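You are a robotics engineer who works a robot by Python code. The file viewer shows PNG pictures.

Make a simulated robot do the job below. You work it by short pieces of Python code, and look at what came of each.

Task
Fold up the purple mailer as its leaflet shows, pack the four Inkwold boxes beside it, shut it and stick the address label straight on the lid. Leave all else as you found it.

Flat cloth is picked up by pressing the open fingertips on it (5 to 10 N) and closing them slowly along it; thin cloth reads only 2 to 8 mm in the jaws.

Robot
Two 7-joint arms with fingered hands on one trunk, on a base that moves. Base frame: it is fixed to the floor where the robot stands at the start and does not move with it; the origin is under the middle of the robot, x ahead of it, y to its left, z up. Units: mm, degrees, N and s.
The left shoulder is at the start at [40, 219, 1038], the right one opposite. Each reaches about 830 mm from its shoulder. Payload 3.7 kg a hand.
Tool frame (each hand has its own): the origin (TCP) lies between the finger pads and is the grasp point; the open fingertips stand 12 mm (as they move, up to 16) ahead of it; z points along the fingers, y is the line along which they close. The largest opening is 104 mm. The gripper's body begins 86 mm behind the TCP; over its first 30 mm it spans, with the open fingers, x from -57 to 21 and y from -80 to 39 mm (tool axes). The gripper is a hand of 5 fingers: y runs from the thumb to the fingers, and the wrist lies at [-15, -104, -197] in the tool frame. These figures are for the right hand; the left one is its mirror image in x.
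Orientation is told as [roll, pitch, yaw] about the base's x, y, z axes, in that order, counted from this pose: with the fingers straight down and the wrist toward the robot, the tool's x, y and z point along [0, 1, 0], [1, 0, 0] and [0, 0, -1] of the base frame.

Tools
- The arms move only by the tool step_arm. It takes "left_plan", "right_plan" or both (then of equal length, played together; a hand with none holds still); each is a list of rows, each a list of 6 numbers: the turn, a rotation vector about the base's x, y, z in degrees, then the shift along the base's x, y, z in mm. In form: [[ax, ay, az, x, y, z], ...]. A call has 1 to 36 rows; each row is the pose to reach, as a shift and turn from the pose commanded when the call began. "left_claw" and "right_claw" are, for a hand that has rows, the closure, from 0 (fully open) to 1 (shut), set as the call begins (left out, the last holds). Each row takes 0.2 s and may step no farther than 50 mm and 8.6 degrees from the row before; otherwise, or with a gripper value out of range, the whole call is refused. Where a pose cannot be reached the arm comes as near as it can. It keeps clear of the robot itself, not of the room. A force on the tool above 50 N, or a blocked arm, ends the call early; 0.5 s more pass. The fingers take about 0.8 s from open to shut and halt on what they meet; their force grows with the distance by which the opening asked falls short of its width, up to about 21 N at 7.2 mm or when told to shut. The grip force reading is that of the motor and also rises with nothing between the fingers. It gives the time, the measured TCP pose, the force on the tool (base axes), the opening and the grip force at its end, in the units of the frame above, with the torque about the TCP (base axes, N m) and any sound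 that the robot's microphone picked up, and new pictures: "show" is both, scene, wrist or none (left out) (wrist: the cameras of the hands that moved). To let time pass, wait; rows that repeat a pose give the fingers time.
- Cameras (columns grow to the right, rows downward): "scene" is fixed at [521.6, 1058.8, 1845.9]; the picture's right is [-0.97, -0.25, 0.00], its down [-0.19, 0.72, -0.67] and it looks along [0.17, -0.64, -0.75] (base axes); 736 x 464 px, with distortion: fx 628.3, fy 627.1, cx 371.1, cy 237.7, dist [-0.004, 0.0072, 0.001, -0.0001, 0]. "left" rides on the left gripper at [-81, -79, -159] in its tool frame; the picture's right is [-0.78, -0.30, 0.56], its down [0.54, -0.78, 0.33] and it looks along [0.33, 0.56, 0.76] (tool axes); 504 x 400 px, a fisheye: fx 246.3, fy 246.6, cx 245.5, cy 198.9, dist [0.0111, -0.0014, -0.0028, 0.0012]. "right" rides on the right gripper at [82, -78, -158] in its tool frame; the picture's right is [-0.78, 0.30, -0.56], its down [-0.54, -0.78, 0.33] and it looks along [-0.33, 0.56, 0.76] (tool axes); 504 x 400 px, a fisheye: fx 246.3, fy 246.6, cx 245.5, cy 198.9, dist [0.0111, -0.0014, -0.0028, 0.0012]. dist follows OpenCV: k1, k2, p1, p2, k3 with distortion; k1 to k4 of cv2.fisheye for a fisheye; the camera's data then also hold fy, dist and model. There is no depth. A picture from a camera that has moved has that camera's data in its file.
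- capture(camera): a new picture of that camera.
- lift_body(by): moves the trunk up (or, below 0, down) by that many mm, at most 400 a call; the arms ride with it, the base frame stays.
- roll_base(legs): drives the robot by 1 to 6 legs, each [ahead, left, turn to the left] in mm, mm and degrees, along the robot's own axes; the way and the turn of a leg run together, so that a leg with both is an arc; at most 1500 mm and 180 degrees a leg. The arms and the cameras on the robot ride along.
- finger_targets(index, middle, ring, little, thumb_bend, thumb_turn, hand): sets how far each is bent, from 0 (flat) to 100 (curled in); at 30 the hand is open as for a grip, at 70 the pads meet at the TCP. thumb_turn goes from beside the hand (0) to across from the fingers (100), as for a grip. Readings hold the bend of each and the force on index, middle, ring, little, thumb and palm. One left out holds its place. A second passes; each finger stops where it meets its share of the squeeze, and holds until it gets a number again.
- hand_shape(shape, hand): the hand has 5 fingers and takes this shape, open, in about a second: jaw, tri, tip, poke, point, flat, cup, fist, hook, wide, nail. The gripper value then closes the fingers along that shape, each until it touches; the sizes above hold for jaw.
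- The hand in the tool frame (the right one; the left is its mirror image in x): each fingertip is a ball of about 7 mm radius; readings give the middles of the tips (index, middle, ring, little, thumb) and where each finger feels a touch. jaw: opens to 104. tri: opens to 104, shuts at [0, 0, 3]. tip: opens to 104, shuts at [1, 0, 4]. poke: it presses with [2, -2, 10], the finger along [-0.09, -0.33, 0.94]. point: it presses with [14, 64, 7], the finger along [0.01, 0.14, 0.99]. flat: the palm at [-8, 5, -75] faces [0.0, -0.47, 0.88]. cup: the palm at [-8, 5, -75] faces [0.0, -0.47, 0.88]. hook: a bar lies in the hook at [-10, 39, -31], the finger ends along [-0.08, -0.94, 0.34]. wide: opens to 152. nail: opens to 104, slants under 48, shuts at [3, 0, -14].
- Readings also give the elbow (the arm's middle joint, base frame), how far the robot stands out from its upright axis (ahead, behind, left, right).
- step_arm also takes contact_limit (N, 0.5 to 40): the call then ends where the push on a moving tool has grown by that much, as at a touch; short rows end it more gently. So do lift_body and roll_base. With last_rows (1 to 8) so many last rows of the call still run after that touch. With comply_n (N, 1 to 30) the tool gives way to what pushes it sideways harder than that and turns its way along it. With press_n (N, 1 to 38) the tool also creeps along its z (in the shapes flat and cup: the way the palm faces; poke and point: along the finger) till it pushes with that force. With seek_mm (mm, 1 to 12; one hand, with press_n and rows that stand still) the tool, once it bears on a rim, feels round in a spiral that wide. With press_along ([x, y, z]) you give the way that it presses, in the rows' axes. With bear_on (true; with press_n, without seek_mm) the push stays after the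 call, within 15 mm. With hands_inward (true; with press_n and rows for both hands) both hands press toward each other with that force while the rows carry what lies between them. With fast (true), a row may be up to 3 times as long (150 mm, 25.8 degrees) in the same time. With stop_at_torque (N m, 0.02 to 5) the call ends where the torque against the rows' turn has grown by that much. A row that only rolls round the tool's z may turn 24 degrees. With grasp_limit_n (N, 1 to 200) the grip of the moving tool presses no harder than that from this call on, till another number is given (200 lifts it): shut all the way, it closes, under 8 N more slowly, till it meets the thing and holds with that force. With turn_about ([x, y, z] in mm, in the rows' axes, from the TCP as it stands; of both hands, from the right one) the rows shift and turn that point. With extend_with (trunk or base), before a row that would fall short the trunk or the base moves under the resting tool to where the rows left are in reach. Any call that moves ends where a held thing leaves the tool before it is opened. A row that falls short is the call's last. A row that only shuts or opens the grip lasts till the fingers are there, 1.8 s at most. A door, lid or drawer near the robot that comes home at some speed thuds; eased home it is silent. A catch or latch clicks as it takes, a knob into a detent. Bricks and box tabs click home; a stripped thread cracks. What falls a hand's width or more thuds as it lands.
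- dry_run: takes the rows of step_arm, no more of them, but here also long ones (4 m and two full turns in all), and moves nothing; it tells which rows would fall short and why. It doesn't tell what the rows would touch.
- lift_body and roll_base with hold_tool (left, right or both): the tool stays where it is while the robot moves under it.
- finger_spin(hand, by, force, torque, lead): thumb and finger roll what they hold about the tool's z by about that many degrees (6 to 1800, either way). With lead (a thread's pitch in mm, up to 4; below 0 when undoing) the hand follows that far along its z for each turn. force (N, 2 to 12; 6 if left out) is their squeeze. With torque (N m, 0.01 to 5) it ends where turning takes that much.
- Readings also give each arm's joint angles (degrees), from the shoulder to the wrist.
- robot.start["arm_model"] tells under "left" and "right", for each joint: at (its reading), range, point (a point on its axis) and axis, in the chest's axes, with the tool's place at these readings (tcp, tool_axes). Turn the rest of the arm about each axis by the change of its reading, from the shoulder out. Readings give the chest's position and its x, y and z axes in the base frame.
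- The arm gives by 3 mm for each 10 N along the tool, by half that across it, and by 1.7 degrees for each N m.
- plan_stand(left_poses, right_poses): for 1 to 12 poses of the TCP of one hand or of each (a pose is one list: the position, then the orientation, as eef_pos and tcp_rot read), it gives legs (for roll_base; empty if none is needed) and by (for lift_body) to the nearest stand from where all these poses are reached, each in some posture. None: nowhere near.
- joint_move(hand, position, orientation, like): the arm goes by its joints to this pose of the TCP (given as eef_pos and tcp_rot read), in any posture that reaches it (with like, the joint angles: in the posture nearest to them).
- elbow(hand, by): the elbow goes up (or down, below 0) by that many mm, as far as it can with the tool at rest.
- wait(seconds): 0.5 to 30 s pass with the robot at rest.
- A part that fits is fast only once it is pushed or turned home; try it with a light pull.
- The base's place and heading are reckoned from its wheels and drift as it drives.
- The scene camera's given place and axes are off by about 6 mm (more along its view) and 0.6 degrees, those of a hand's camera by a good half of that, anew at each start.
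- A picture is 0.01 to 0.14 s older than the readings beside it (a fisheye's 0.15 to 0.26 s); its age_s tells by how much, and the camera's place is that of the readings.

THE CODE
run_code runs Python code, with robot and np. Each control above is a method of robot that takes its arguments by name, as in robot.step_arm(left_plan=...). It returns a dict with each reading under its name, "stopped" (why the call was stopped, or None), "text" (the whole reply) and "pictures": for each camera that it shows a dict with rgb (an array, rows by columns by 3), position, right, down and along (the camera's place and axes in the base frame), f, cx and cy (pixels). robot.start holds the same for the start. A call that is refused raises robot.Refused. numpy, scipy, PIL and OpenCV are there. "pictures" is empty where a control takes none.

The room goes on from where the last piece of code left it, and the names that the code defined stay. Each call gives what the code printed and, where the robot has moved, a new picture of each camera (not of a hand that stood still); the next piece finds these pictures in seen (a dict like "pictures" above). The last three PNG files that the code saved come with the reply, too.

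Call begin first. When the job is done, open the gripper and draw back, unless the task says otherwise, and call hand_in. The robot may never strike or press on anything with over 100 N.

Request:
begin()

```text
The code runs in /workdir/runs/start0.
time: 0.0
left_eef_pos: [453.9, 277.7, 1000.7]
left_tcp_rot: [-0.1, 0.1, 0.0]
left_contact_force: [-0.3, -0.4, -0.5]
left_wrist_torque: [0.0, -0.02, 0.02]
left_gripper_width: 103.5
left_grasp_force: 0.1
left_shape: jaw
left_bend: [30.0, 30.0, 30.0, 30.0, 30.0, 97.0]
left_finger forces: [0.0, 0.0, 0.0, 0.0, 0.0, 0.1]
left_fingertips: [[-5.6, 58.3, 2.7], [11.2, 59.0, 4.4], [28.3, 60.4, -0.2], [43.1, 57.3, -19.3], [-0.6, -58.6, 1.4]]
left_joint angles: [72.1, 53.2, -31.6, 116.7, 66.6, -110.5, 43.2]
left_elbow: [232.8, 467.5, 993.7]
right_eef_pos: [423.2, -57.3, 1046.3]
right_tcp_rot: [0.0, 0.1, 0.1]
right_contact_force: [0.2, -0.8, 0.4]
right_wrist_torque: [-0.01, 0.0, 0.0]
right_gripper_width: 103.5
right_grasp_force: 0.1
right_shape: jaw
right_bend: [30.0, 30.0, 30.0, 30.0, 30.0, 97.0]
right_finger forces: [0.0, 0.0, 0.0, 0.1, 0.0, 0.0]
right_fingertips: [[7.1, 57.2, 3.0], [-10.9, 59.2, 4.0], [-27.4, 58.5, -0.1], [-42.9, 56.7, -19.6], [-0.5, -59.0, 1.4]]
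right_joint angles: [136.9, 29.3, -101.7, 112.1, 95.5, -80.5, 81.5]
right_elbow: [237.1, -354.2, 1245.2]
trunk travel left (down, up): [-275.0, 196.0]
robot x, y, heading: [-1.8, -0.5, 0.4]
stands out: [530.0, 409.0, 547.0, 422.0]
chest position: [1.4, 0.5, 1037.8]
chest axes: [[1.0, 0.0, -0.0013], [0.0, 1.0, -0.0009], [0.0013, 0.0009, 1.0]]
at 0 s; pictures: scene, right, left
```

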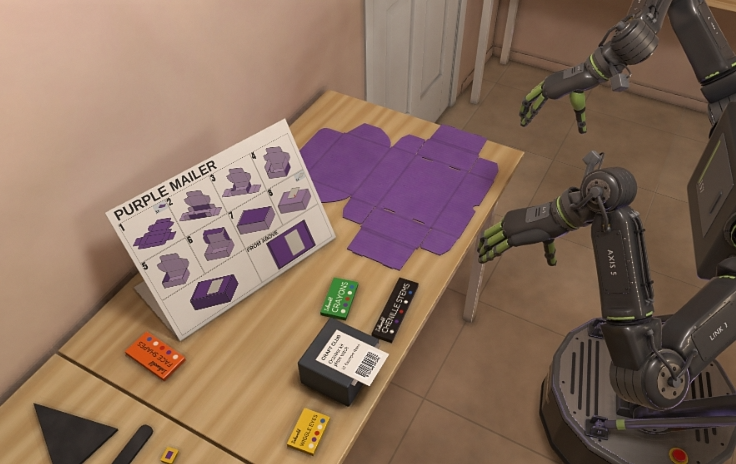

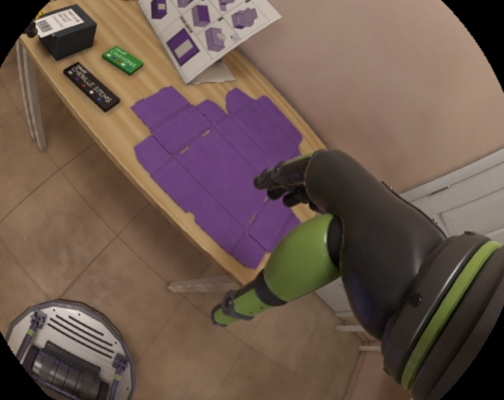

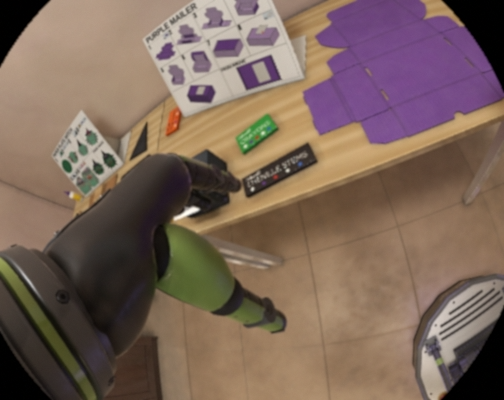

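```python
import numpy as np, cv2, json, os, time
from PIL import Image
print(robot.start.keys())
for k,v in robot.start['pictures'].items():
    print(k,{a:b for a,b in v.items() if a!='rgb'})
print(robot.start['arm_model'])
print(os.listdir('.'))
im=robot.start['pictures']['scene']['rgb']
Image.fromarray(im[110:350,95:345]).resize((1250,1200),Image.BICUBIC).save('a.png')
Image.fromarray(im[100:290,280:520]).resize((1200,950),Image.BICUBIC).save('b.png')
```

```text
dict_keys(['stopped', 'text', 'time', 'left_eef_pos', 'left_tcp_rot', 'left_contact_force', 'left_wrist_torque', 'left_gripper_width', 'left_grasp_force', 'left_shape', 'left_bend', 'left_finger forces', 'left_fingertips', 'left_joint angles', 'left_elbow', 'right_eef_pos', 'right_tcp_rot', 'right_contact_force', 'right_wrist_torque', 'right_gripper_width', 'right_grasp_force', 'right_shape', 'right_bend', 'right_finger forces', 'right_fingertips', 'right_joint angles', 'right_elbow', 'trunk travel left (down, up)', 'robot x, y, heading', 'stands out', 'chest position', 'chest axes', 'pictures', 'arm_model'])
scene {'position': array([ 521.6, 1058.8, 1845.9]), 'right': array([-0.967 , -0.2547,  0.    ]), 'down': array([-0.1901,  0.7216, -0.6657]), 'along': array([ 0.1695, -0.6437, -0.7462]), 'f': 628.3, 'cx': 371.1, 'cy': 237.7, 'fy': 627.1, 'dist': array([-0.004 ,  0.0072,  0.001 , -0.0001,  0.    ]), 'model': 'radial', 'age_s': 0.087}
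right {'position': array([ 345.3,   22.3, 1204.9]), 'right': array([ 0.2964, -0.7761,  0.5566]), 'down': array([-0.7776, -0.5345, -0.3313]), 'along': array([ 0.5546, -0.3346, -0.7619]), 'f': 246.3, 'cx': 245.5, 'cy': 198.9, 'fy': 246.6, 'dist': array([ 0.0111, -0.0014, -0.0028,  0.0012]), 'model': 'fisheye', 'age_s': 0.228}
left {'position': array([ 376.8,  194.9, 1158.8]), 'right': array([-0.2964, -0.7768, -0.5557]), 'down': array([-0.7773,  0.5343, -0.3322]), 'along': array([ 0.5549,  0.3334, -0.7622]), 'f': 246.3, 'cx': 245.5, 'cy': 198.9, 'fy': 246.6, 'dist': array([ 0.0111, -0.0014, -0.0028,  0.0012]), 'model': 'fisheye', 'age_s': 0.19}
{'left': {'at': [72.12, 53.19, -31.63, 116.72, 66.59, -110.54, 43.17], 'range': [[-66.0, 170.0], [-23.0, 147.0], [-147.0, 147.0], [2.0, 144.0], [-164.0, 164.0], [-115.0, 115.0], [-172.0, 172.0]], 'point': [[38.7, 149.7, 0.8], [38.7, 218.2, 0.8], [93.0, 294.4, -16.5], [232.8, 465.9, -43.4], [280.2, 417.3, 24.2], [346.5, 289.6, 161.8], [379.7, 289.7, 118.0]], 'axis': [[0.0, -1.0, -0.0009], [0.3059, -0.0009, 0.9521], [-0.5704, -0.8008, 0.1825], [0.4887, -0.5095, -0.7083], [-0.3332, 0.6413, -0.6912], [-0.5458, -0.729, -0.4132], [-0.603, -0.0007, 0.7978]], 'slides': [False, False, False, False, False, False, False], 'tcp': [451.3, 274.8, -35.3], 'tool_axes': [[0.0, 1.0, 0.0008], [1.0, 0.0, 0.0015], [0.0015, 0.0008, -1.0]]}, 'right': {'at': [136.89, 29.32, -101.69, 112.12, 95.48, -80.49, 81.48], 'range': [[-66.0, 170.0], [-23.0, 147.0], [-147.0, 147.0], [2.0, 144.0], [-164.0, 164.0], [-115.0, 115.0], [-172.0, 172.0]], 'point': [[38.7, -151.6, 0.5], [38.7, -220.1, 0.4], [95.3, -266.8, 61.0], [237.0, -358.6, 206.7], [271.9, -269.8, 216.1], [314.9, -75.6, 207.6], [348.1, -75.6, 163.7]], 'axis': [[0.0, -1.0, -0.0009], [0.7308, 0.0006, -0.6825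], [0.5951, -0.4903, 0.6368], [-0.6479, 0.176, 0.7411], [0.2163, 0.9754, -0.0426], [0.7889, -0.1489, 0.5963], [0.6031, 0.0008, -0.7977]], 'slides': [False, False, False, False, False, False, False], 'tcp': [419.7, -60.4, 10.5], 'tool_axes': [[0.0001, 1.0, 0.0011], [1.0, -0.0001, 0.0016], [0.0016, 0.0011, -1.0]]}}
['now.json', '.link', '.new', '.mark', '.shown', 'printed.txt', 'pics']
at 0 s; pictures: a.png, b.png
```

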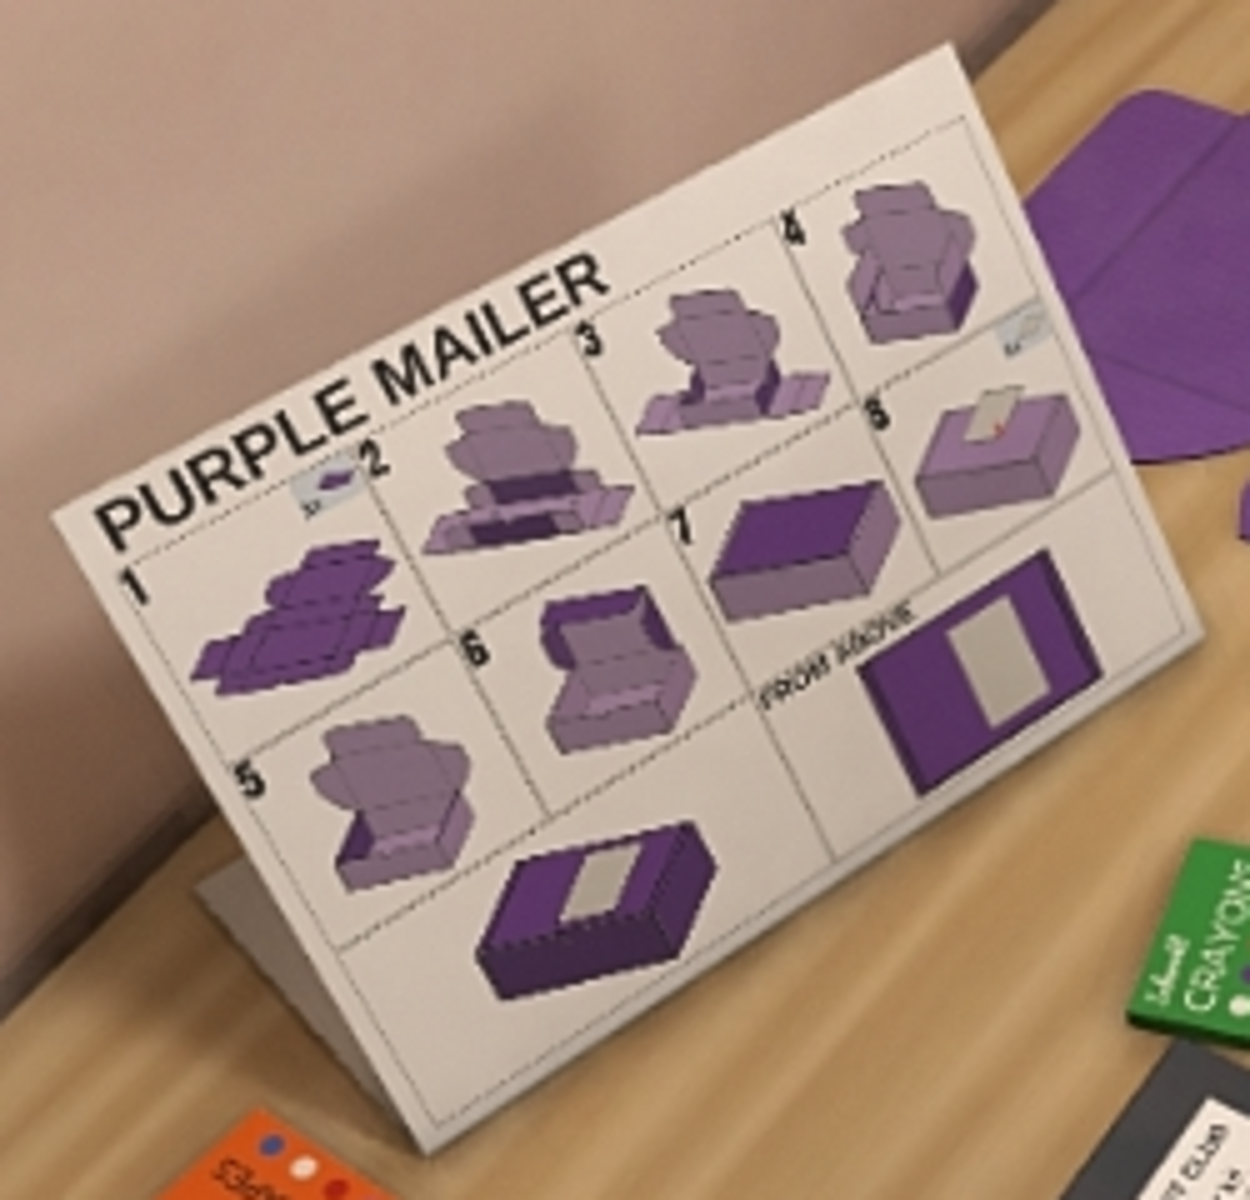

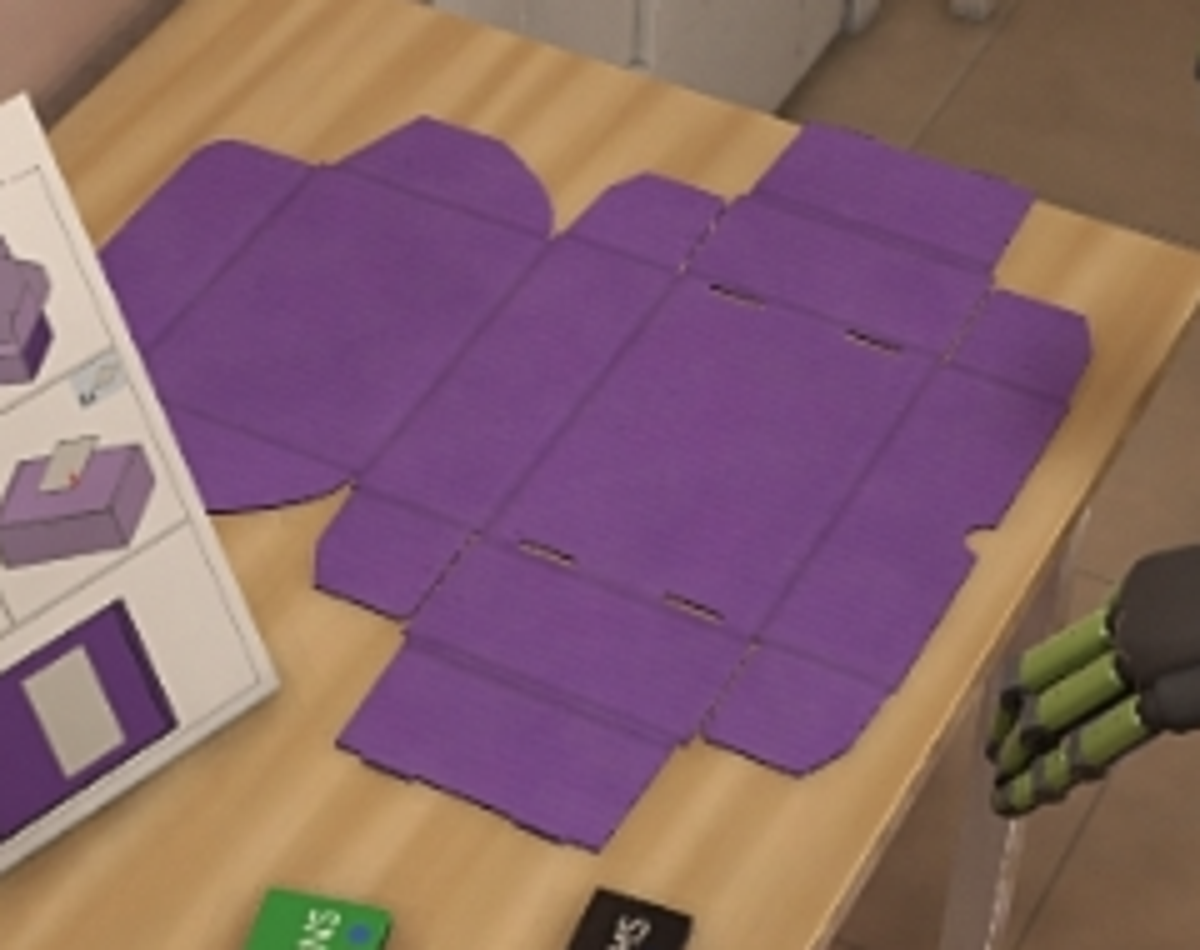

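```python
lib = r'''
import numpy as np, cv2
from PIL import Image, ImageDraw
from scipy.spatial.transform import Rotation as Rot
A=np.array
def camR(c):
    M=np.array([c['right'],c['down'],c['along']],float)
    u,s,vt=np.linalg.svd(M); return u@vt
def proj(c,P):
    P=np.asarray(P,float); sh=P.shape[:-1]; P=P.reshape(-1,3)
    q=(P-c['position'])@camR(c).T
    d=c['dist']
    if c['model']=='fisheye':
        r=np.hypot(q[:,0],q[:,1]); th=np.arctan2(r,q[:,2])
        td=th*(1+d[0]*th**2+d[1]*th**4+d[2]*th**6+d[3]*th**8)
        x=q[:,0]/np.maximum(r,1e-9)*td; y=q[:,1]/np.maximum(r,1e-9)*td
    else:
        a=q[:,0]/q[:,2]; b=q[:,1]/q[:,2]; r2=a*a+b*b
        k=1+d[0]*r2+d[1]*r2**2+d[4]*r2**3
        x=a*k+2*d[2]*a*b+d[3]*(r2+2*a*a); y=b*k+d[2]*(r2+2*b*b)+2*d[3]*a*b
    return np.stack([c['f']*x+c['cx'],c['fy']*y+c['cy']],-1).reshape(sh+(2,))
def ray(c,uv):
    x=(uv[0]-c['cx'])/c['f']; y=(uv[1]-c['cy'])/c['fy']; d=c['dist']
    if c['model']=='fisheye':
        td=np.hypot(x,y); th=td
        for i in range(20): th=td/(1+d[0]*th**2+d[1]*th**4+d[2]*th**6+d[3]*th**8)
        v=A([x/max(td,1e-9)*np.sin(th),y/max(td,1e-9)*np.sin(th),np.cos(th)])
    else:
        a,b=x,y
        for i in range(20):
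            r2=a*a+b*b;k=1+d[0]*r2+d[1]*r2**2+d[4]*r2**3
            a=(x-(2*d[2]*a*b+d[3]*(r2+2*a*a)))/k; b=(y-(d[2]*(r2+2*b*b)+2*d[3]*a*b))/k
        v=A([a,b,1.]); v/=np.linalg.norm(v)
    return camR(c).T@v
def onz(c,uv,z):
    v=ray(c,uv); return c['position']+v*(z-c['position'][2])/v[2]
def onplane(c,uv,p0,n):
    v=ray(c,uv); n=A(n,float); return c['position']+v*((A(p0)-c['position'])@n)/(v@n)
def tri(*obs):
    M=np.zeros((3,3));b=np.zeros(3)
    for c,uv in obs:
        v=ray(c,uv);Q=np.eye(3)-np.outer(v,v);M+=Q;b+=Q@c['position']
    p=np.linalg.solve(M,b)
    return p,[round(float(np.linalg.norm(np.cross(p-c['position'],ray(c,uv)))),1) for c,uv in obs]
def ortho(c,z,x0,x1,y0,y1,s=2.,grid=50):
    # picture: up = +x, left = +y
    xs=x1-(np.arange(int((x1-x0)*s)))/s; ys=y1-(np.arange(int((y1-y0)*s)))/s
    X,Y=np.meshgrid(xs,ys,indexing='ij')
    uv=proj(c,np.stack([X,Y,np.full_like(X,z)],-1)).astype(np.float32)
    im=cv2.remap(np.ascontiguousarray(c['rgb']),uv[...,0],uv[...,1],cv2.INTER_CUBIC)
    if grid:
        for x in range(int(np.ceil(x0/grid))*grid,int(x1),grid):
            r=int(round((x1-x)*s)); cv2.putText(im,str(x),(2,r-2),0,0.45,(255,255,0),1)
            for y in range(int(np.ceil(y0/grid))*grid,int(y1),grid):
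                cv2.drawMarker(im,(int(round((y1-y)*s)),r),(0,255,255),cv2.MARKER_CROSS,7,1)
        for y in range(int(np.ceil(y0/grid))*grid,int(y1),grid):
            cv2.putText(im,str(y),(int((y1-y)*s)+2,12),0,0.45,(255,255,0),1)
    return im
def save(im,n): Image.fromarray(np.asarray(im).astype(np.uint8)).save(n)
def crop(c,x0,y0,x1,y1,k=4,ticks=True,gamma=1.0):
    rgb=c['rgb'] if isinstance(c,dict) else c
    im=cv2.resize(np.ascontiguousarray(rgb[y0:y1,x0:x1]),None,fx=k,fy=k,interpolation=cv2.INTER_CUBIC)
    if gamma!=1: im=(255*(im/255.)**gamma).astype(np.uint8)
    if ticks:
        for x in range((x0//20+1)*20,x1,20):
            u=int((x-x0+.5)*k); cv2.line(im,(u,0),(u,8),(255,255,0),1); cv2.putText(im,str(x),(u-12,20),0,0.4,(255,255,0),1)
        for y in range((y0//20+1)*20,y1,20):
            u=int((y-y0+.5)*k); cv2.line(im,(0,u),(8,u),(255,255,0),1); cv2.putText(im,str(y),(10,u+4),0,0.4,(255,255,0),1)
    return im
R0=np.array([[0,1,0],[1,0,0],[0,0,-1.]]).T
def rpy2R(r): return Rot.from_euler('xyz',r,degrees=True).as_matrix()@R0
def R2rpy(R): return Rot.from_matrix(R@R0.T).as_euler('xyz',degrees=True)
def rv(v): return Rot.from_rotvec(v,degrees=True).as_matrix()
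def Rx(a): return rv([a,0,0])
def Ry(a): return rv([0,a,0])
def Rz(a): return rv([0,0,a])
np.set_printoptions(precision=1,suppress=True,linewidth=170)
'''
open('lib.py','w').write(lib); exec(lib)
S0=robot.start['pictures']
save(crop(S0['right'],20,0,340,280,4),'a.png')
save(crop(S0['left'],200,0,504,220,4),'b.png')
save(crop(S0['scene'],280,100,520,290,5),'c.png')
```

```text
at 0 s; pictures: a.png, b.png, c.png
```

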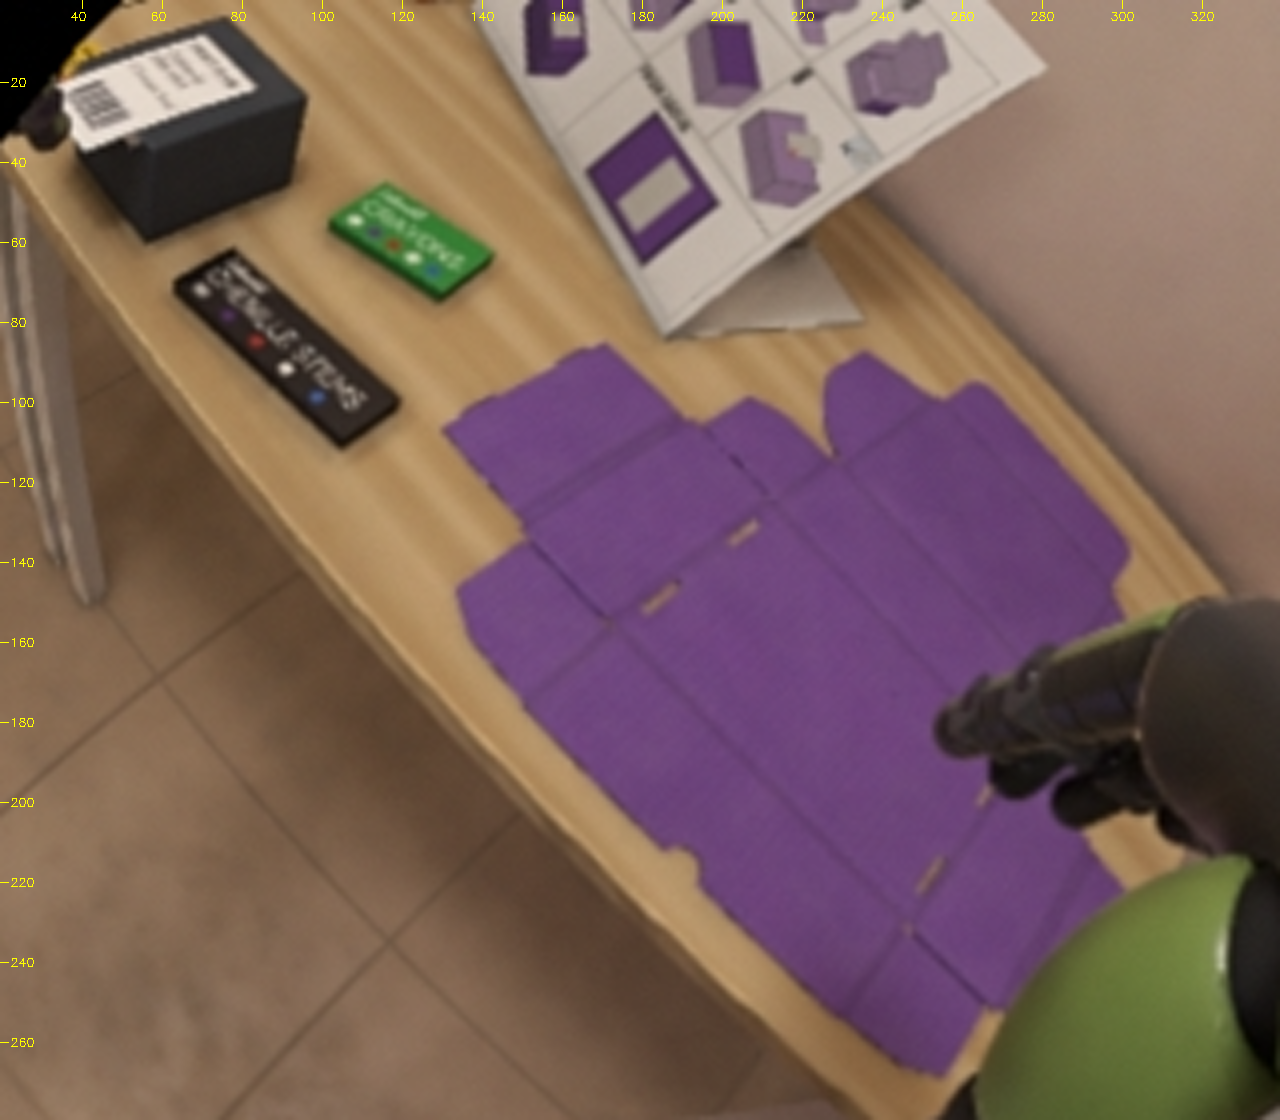

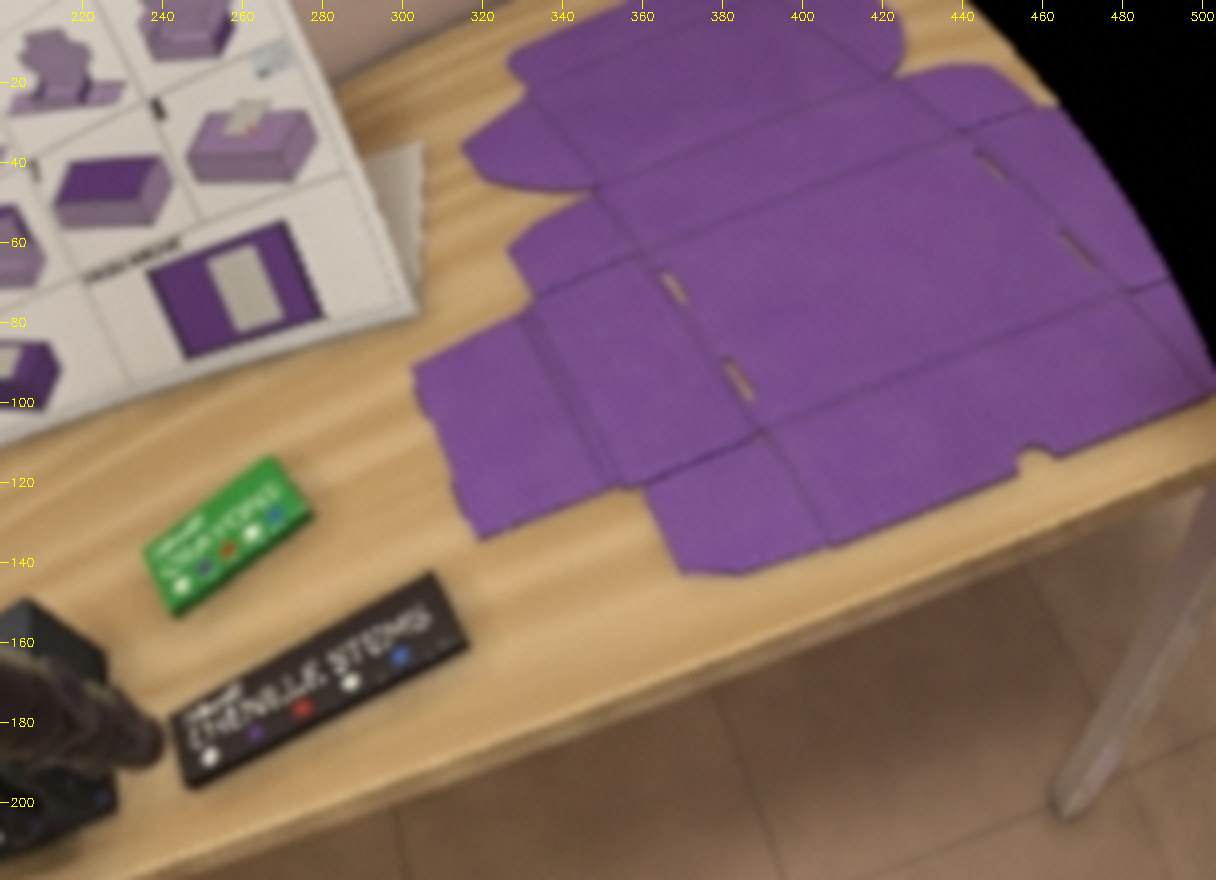

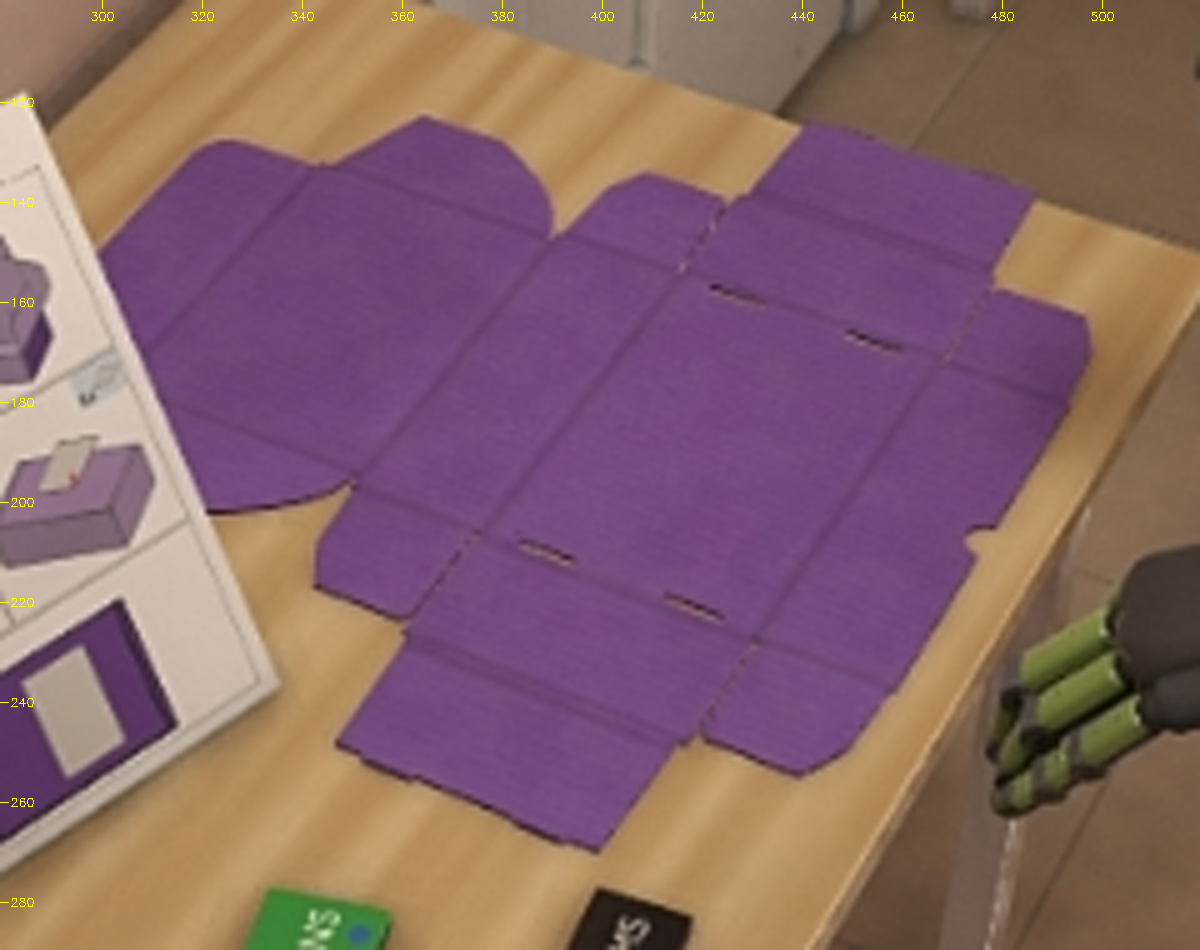

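```python
def px(x0,y0,k): return lambda u,v:(x0+u/k-.5,y0+v/k-.5)
r=px(20,0,4); l=px(200,0,4); s=px(280,100,5)
pts=[(r(610,622),l(762,430),s(757,640)),(r(771,498),l(640,253),s(482,532)),(r(443,430),l(481,541),s(598,850)),(r(606,344),l(413,369),s(336,742)),(r(908,928),l(1128,291),s(945,360)),(r(838,460),l(596,190),s(355,482))]
for a,b,c in pts:
    print(tri((S0['right'],a),(S0['left'],b),(S0['scene'],c)), tri((S0['right'],a),(S0['left'],b))[0])
```

```text
(array([651.8,  25.7, 750.2]), [7.6, 12.2, 17.5]) [640.9  25.  777.9]
(array([795.6,  -9.1, 756.6]), [8.9, 11.6, 19.6]) [785.9 -11.2 776.3]
(array([697.3, 173.1, 747.5]), [7.9, 8.7, 15.3]) [690.9 167.  766. ]
(array([829.3, 140. , 751.4]), [8.6, 9.8, 18.0]) [824.3 134.3 765.7]
(array([ 593.2, -203.1,  749.6]), [8.3, 13.8, 21.0]) [ 585.4 -195.2  777. ]
(array([866.7, -31. , 754.8]), [10.0, 11.4, 21.1]) [862.6 -35.2 768.9]
at 0 s; pictures: none, as the robot has not moved
```

```python
save(ortho(S0['scene'],755,450,1200,-450,950,1.1,50),'a.png')
save(ortho(S0['right'],755,450,1200,-450,550,1.2,50),'b.png')
save(ortho(S0['left'],755,450,1200,-450,950,1.1,50),'c.png')
```

```text
at 0 s; pictures: a.png, b.png, c.png
```

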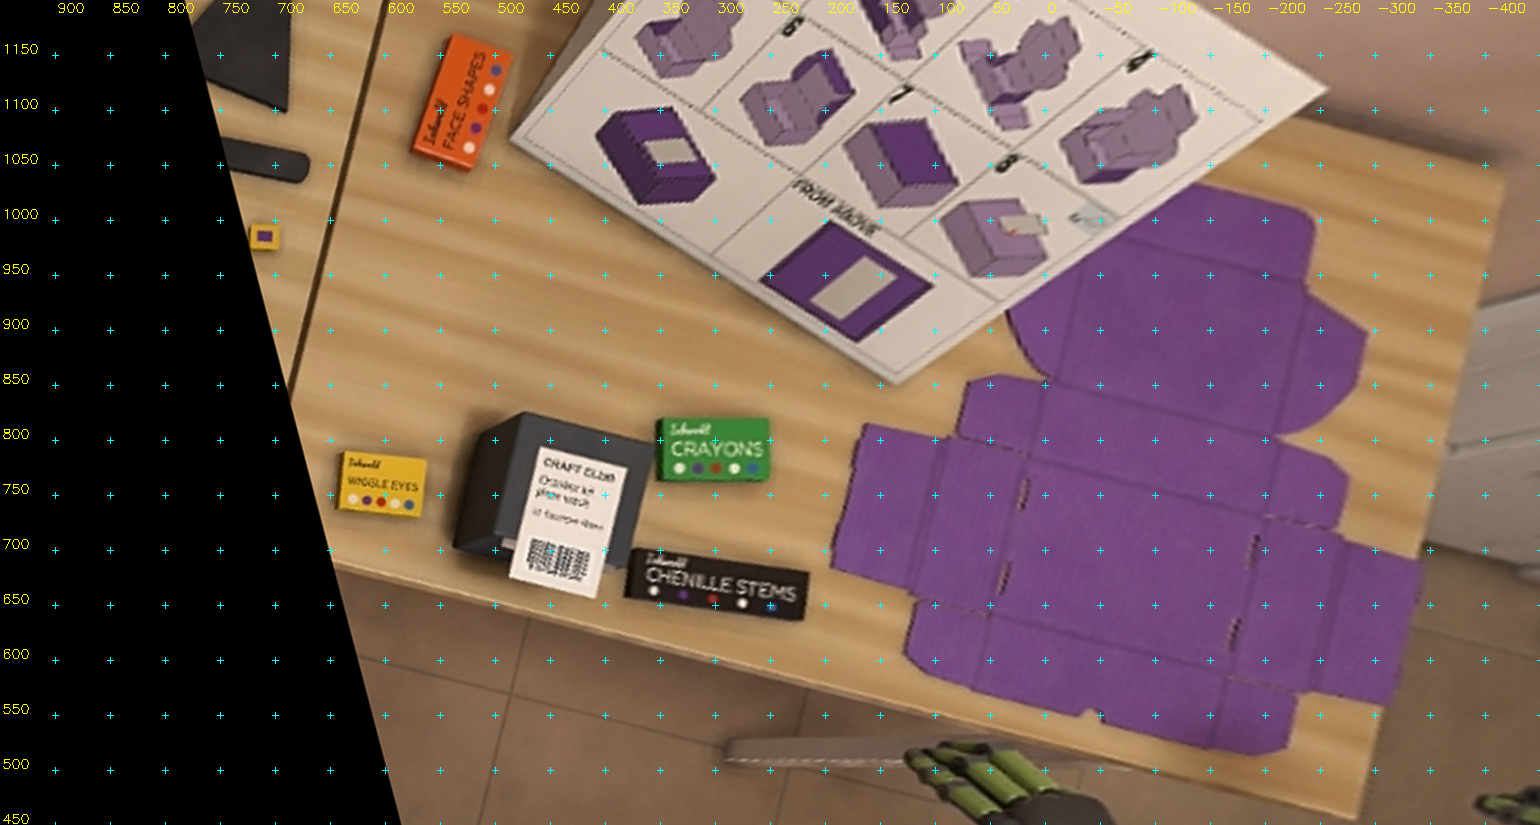

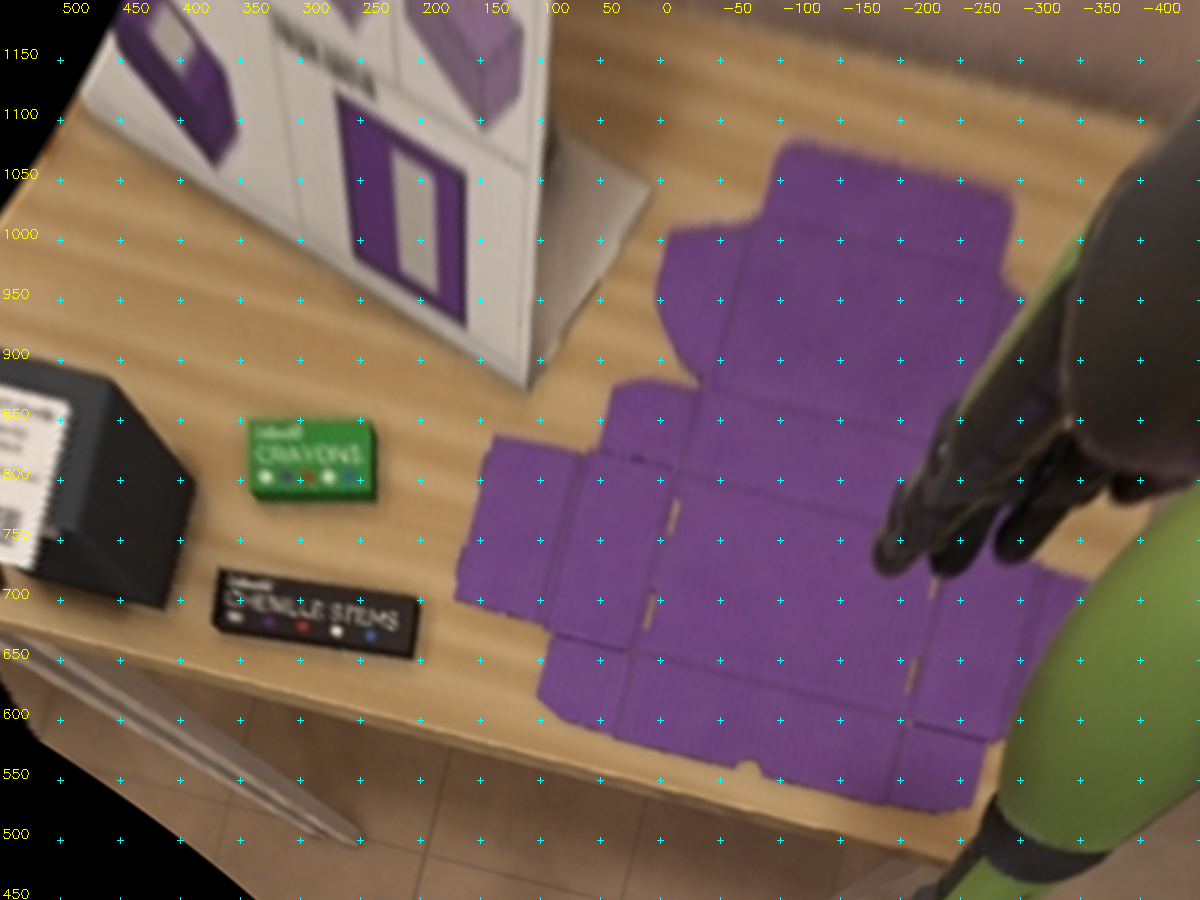

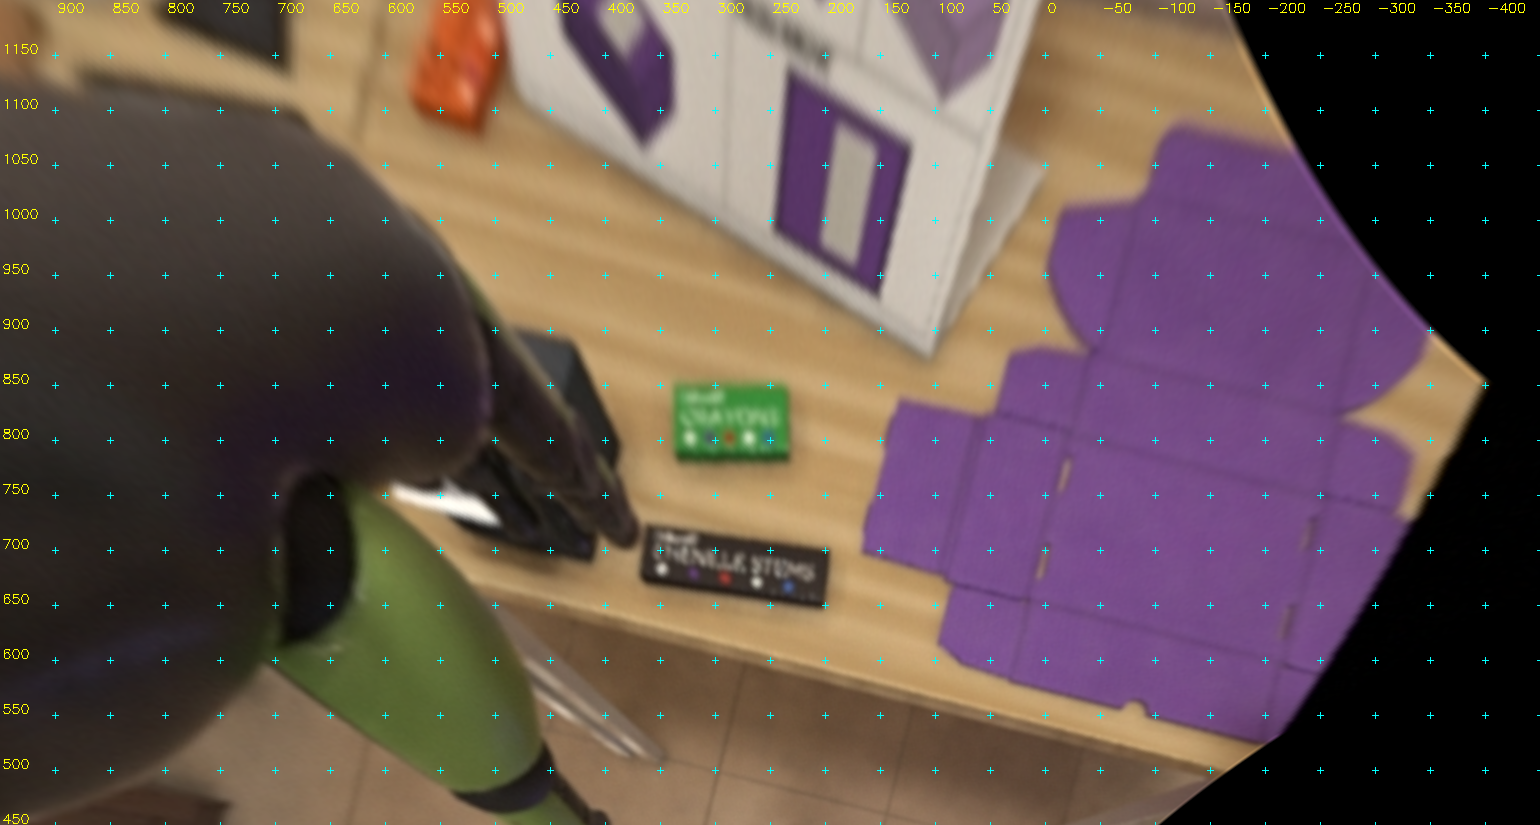

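```python
r=robot.roll_base(legs=[[0,0,-13.4],[185,50,0]])
print(r['text'])
```

```text
time: 2.9
left_eef_pos: [698.3, 173.6, 999.0]
left_tcp_rot: [-0.3, 0.3, -13.1]
left_contact_force: [0.1, 0.4, 0.3]
left_wrist_torque: [-0.01, -0.03, 0.01]
left_gripper_width: 103.7
left_grasp_force: 0.0
left_shape: jaw
left_bend: [30.0, 30.0, 30.0, 30.0, 30.0, 97.0]
left_finger forces: [0.1, 0.0, 0.1, 0.0, 0.1, 0.0]
left_fingertips: [[-5.6, 58.3, 2.7], [11.2, 59.0, 4.4], [28.3, 60.4, -0.2], [43.1, 57.3, -19.3], [-0.6, -58.6, 1.4]]
left_joint angles: [72.1, 53.2, -31.6, 116.6, 66.7, -110.6, 43.1]
left_elbow: [525.2, 405.1, 994.4]
right_eef_pos: [592.1, -144.5, 1045.2]
right_tcp_rot: [-0.1, 0.2, -13.1]
right_contact_force: [0.3, -0.2, 0.5]
right_wrist_torque: [-0.02, -0.01, 0.0]
right_gripper_width: 103.6
right_grasp_force: 0.1
right_shape: jaw
right_bend: [30.0, 30.0, 30.0, 30.0, 30.0, 97.0]
right_finger forces: [0.1, 0.1, 0.1, 0.0, 0.0, 0.0]
right_fingertips: [[7.1, 57.2, 3.0], [-10.9, 59.2, 4.0], [-27.4, 58.5, -0.1], [-42.9, 56.7, -19.6], [-0.5, -59.0, 1.4]]
right_joint angles: [136.8, 29.2, -101.7, 111.9, 95.5, -80.5, 81.4]
right_elbow: [344.6, -392.7, 1243.3]
trunk travel left (down, up): [-275.0, 196.0]
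robot x, y, heading: [192.6, 5.1, -13.0]
stands out: [531.0, 409.0, 547.0, 421.0]
chest position: [194.9, 8.7, 1037.2]
chest axes: [[0.9739, -0.2268, -0.0022], [0.2268, 0.9739, -0.0012], [0.0024, 0.0007, 1.0]]
at 3 s; pictures: scene, right, left
```

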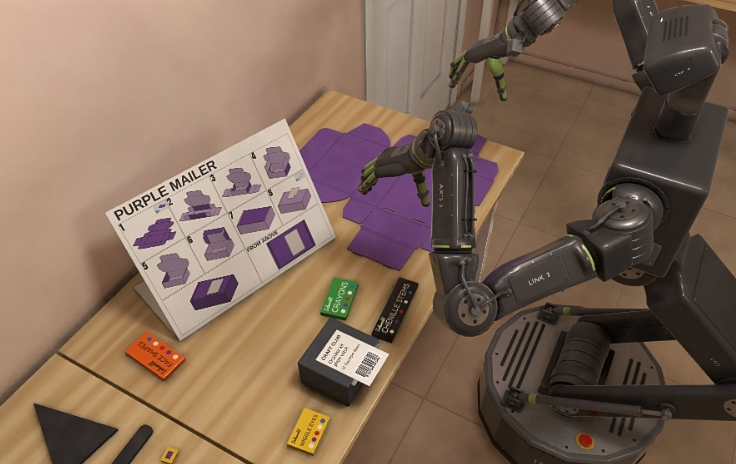

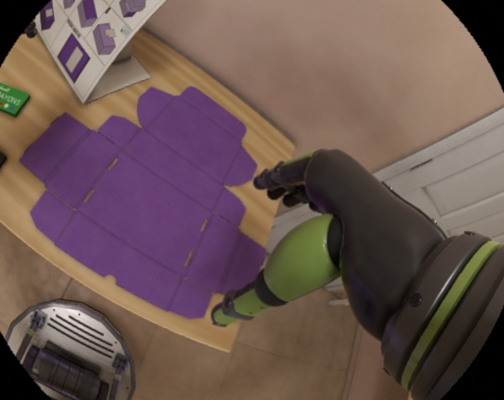

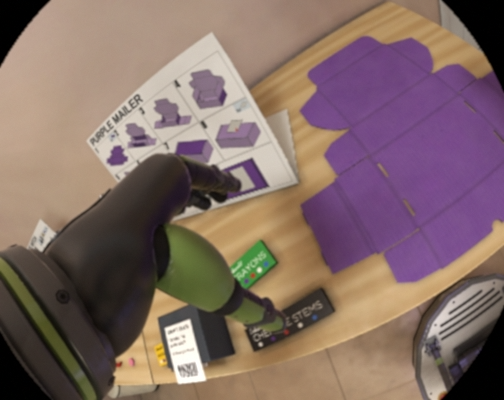

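```python
lib2 = r'''
from scipy.spatial.transform import Slerp
WO=A([192.6,5.1,0.]); WR=Rz(-13.0)
def toW(p): return (A(p,float)-WO)@WR
def toB(p): return A(p,float)@WR.T+WO
H=('left','right')
CAL={}
def pose(h,r=None):
    r=r or G['st']
    return toW(r[h+'_eef_pos']), WR.T@rpy2R(r[h+'_tcp_rot'])
def force(h,r=None):
    r=r or G['st']; return A(r[h+'_contact_force'])@WR
def tips(h,r=None):
    r=r or G['st']; p,R=pose(h,r); return A(r[h+'_fingertips'])@R.T+p
def camW(c,name,raw=False):
    d=dict(c); d['position']=toW(c['position'])
    M=camR(c)@WR
    if name in CAL and not raw:
        dr,dp=CAL[name]
        d['position']=d['position']+M.T@dp
        M=rv(dr)@M
    d['right'],d['down'],d['along']=M
    d['name']=name
    return d
def cap(name,raw=False):
    r=robot.capture(camera=name); return camW(r['pictures'][name],name,raw)
def sync(h=None):
    for k in ([h] if h else H): G['cmd'][k]=pose(k)
def upd(r):
    G['st']=r; return r
def rep(h=None,r=None):
    r=r or G['st']
    for k in ([h] if h else H):
        p,R=pose(k,r)
        print(k[0].upper(),'p',p,'rpy',R2rpy(R),'F',force(k,r),'err',p-G['cmd'][k][0],'w',r[k+'_gripper_width'],'ff',r[k+'_finger forces'])
def extra(r):
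    ks=[k for k in r if not k.startswith(('left_','right_')) and k not in('text','pictures','time','trunk travel left (down, up)','robot x, y, heading','stands out','chest position','chest axes') and r[k] is not None]
    for k in ks: print('  !!',k,':',r[k])
    for ln in r['text'].split('\n'):
        if not ln.startswith(('left_','right_','time','trunk travel','robot x','stands out','chest ')) and ln.strip(): print('  >>',ln)
def interp(a,b,n):
    (p0,Ra),(p1,Rb)=a,b
    w=Rot.from_matrix(Rb@Ra.T).as_rotvec(degrees=True)
    return [(p0+(p1-p0)*(i+1)/n, rv(w*(i+1)/n)@Ra) for i in range(n)]
def nsteps(a,b,v,w):
    return max(1,int(np.ceil(max(np.linalg.norm(b[0]-a[0])/v, np.degrees(Rot.from_matrix(b[1]@a[1].T).magnitude())/w)-1e-6)))
def norm_wp(wp,prev):
    if isinstance(wp,tuple) and len(wp)==2:
        p,R=wp
    else: p,R=wp,None
    p=prev[0] if p is None else A(p,float)
    if R is None: R=prev[1]
    R=A(R,float)
    if R.shape==(3,): R=rpy2R(R)
    return p,R
def rows_of(h,ps,base=None):
    p0,Ra=base or G['cmd'][h]
    return [[float(x) for x in list(WR@Rot.from_matrix(R@Ra.T).as_rotvec(degrees=True))+list(WR@(p-p0))] for p,R in ps]
def expand(L,R,v,w):
    wps={k:x for k,x in (('left',L),('right',R)) if x is not None}
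    n=max(len(x) for x in wps.values())
    cur={k:G['cmd'][k] for k in wps}; out={k:[] for k in wps}
    for i in range(n):
        nx={k:(norm_wp(wps[k][i],cur[k]) if i<len(wps[k]) else cur[k]) for k in wps}
        m=max(nsteps(cur[k],nx[k],v,w) for k in wps)
        for k in wps: out[k]+=interp(cur[k],nx[k],m); cur[k]=nx[k]
    return out
def go(L=None,R=None,v=30,w=7,quiet=False,hold=0,lc=None,rc=None,**kw):
    """L,R: lists of waypoints (p,R) in W"""
    out=expand(L,R,v,w)
    for k in out: out[k]+= [out[k][-1]]*hold
    n=len(next(iter(out.values())))
    if 'press_along' in kw: kw['press_along']=[float(x) for x in WR@A(kw['press_along'],float)]
    nch=int(np.ceil(n/36)); per=int(np.ceil(n/nch))
    for i in range(0,n,per):
        a={k+'_plan':rows_of(k,out[k][i:i+per]) for k in out}
        if lc is not None: a['left_claw']=lc
        if rc is not None: a['right_claw']=rc
        r=upd(robot.step_arm(**a,**kw)); extra(r)
        for k in out: G['cmd'][k]=out[k][i:i+per][-1]
        if r['stopped'] or 'press_n' in kw or 'comply_n' in kw:
            for k in out: sync(k)
            if r['stopped']: break
    if not quiet:
        for k in out: rep(k)
    return r
def dry(L=None,R=None,v=45,w=8):
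    out=expand(L,R,v,w); n=len(next(iter(out.values())))
    idx=np.unique(np.linspace(0,n-1,min(n,36)).round().astype(int))
    r=robot.dry_run(**{k+'_plan':rows_of(k,[out[k][i] for i in idx]) for k in out})
    print(r['text']); return r
def rel(h,d,dR=None):
    p,R=G['cmd'][h]; return (p+A(d,float), R if dR is None else dR@R)
def shape(h,s):
    r=upd(robot.hand_shape(shape=s,hand=h)); extra(r); return r
def fing(h,**k):
    r=upd(robot.finger_targets(hand=h,**k)); extra(r); return r
def jm(h,p,R,like=None):
    p,R=norm_wp((p,R),G['cmd'][h])
    a=dict(hand=h,position=[float(x) for x in toB(p)],orientation=[float(x) for x in R2rpy(WR@R)])
    if like is not None: a['like']=[float(x) for x in like]
    r=upd(robot.joint_move(**a)); extra(r); G['cmd'][h]=(p,R); rep(h); sync(h); return r
def wait(t=0.5):
    r=upd(robot.wait(seconds=t)); extra(r); return r
def joints():
    for k in H: print(k,G['st'][k+'_joint angles'],'elbow',toW(G['st'][k+'_elbow']))
    print('chest',toW(G['st']['chest position']))
def SW(name): return camW(seen[name],name)
'''
open('lib2.py','w').write(lib2); G={'st':r,'cmd':{}}; exec(lib2); sync(); rep()
V=[]  # calibration views
V.append(camW(seen['right'],'right',True)); V.append(camW(seen['left'],'left',True))
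SC0=camW(S0['scene'],'scene',True)
r=upd(robot.lift_body(by=100)); sync(); rep(); joints()
```

```text
L p [454.8 277.9 999. ] rpy [-0.3  0.3 -0.1] F [0.  0.4 0.3] err [0. 0. 0.] w 103.7 ff [0.1, 0.0, 0.1, 0.0, 0.1, 0.0]
R p [ 422.9  -55.9 1045.2] rpy [-0.1  0.2 -0.1] F [ 0.3 -0.1  0.5] err [0. 0. 0.] w 103.6 ff [0.1, 0.1, 0.1, 0.0, 0.0, 0.0]
L p [ 454.6  279.3 1098.5] rpy [-0.3  0.2 -0.1] F [ 0.3 -0.4  0.4] err [0. 0. 0.] w 103.7 ff [0.0, 0.1, 0.0, 0.0, 0.1, 0.0]
R p [ 422.3  -57.  1145. ] rpy [-0.1  0.1 -0.1] F [ 0.8 -0.   0.4] err [0. 0. 0.] w 103.6 ff [0.1, 0.0, 0.0, 0.0, 0.0, 0.0]
left [72.1, 53.2, -31.5, 116.7, 66.7, -110.6, 43.2] elbow [ 232.   467.6 1090. ]
right [137.0, 29.2, -101.8, 111.9, 95.6, -80.5, 81.3] elbow [ 237.6 -353.3 1341.2]
chest [   0.7    3.5 1136. ]
at 5 s; pictures: scene, right, left
```

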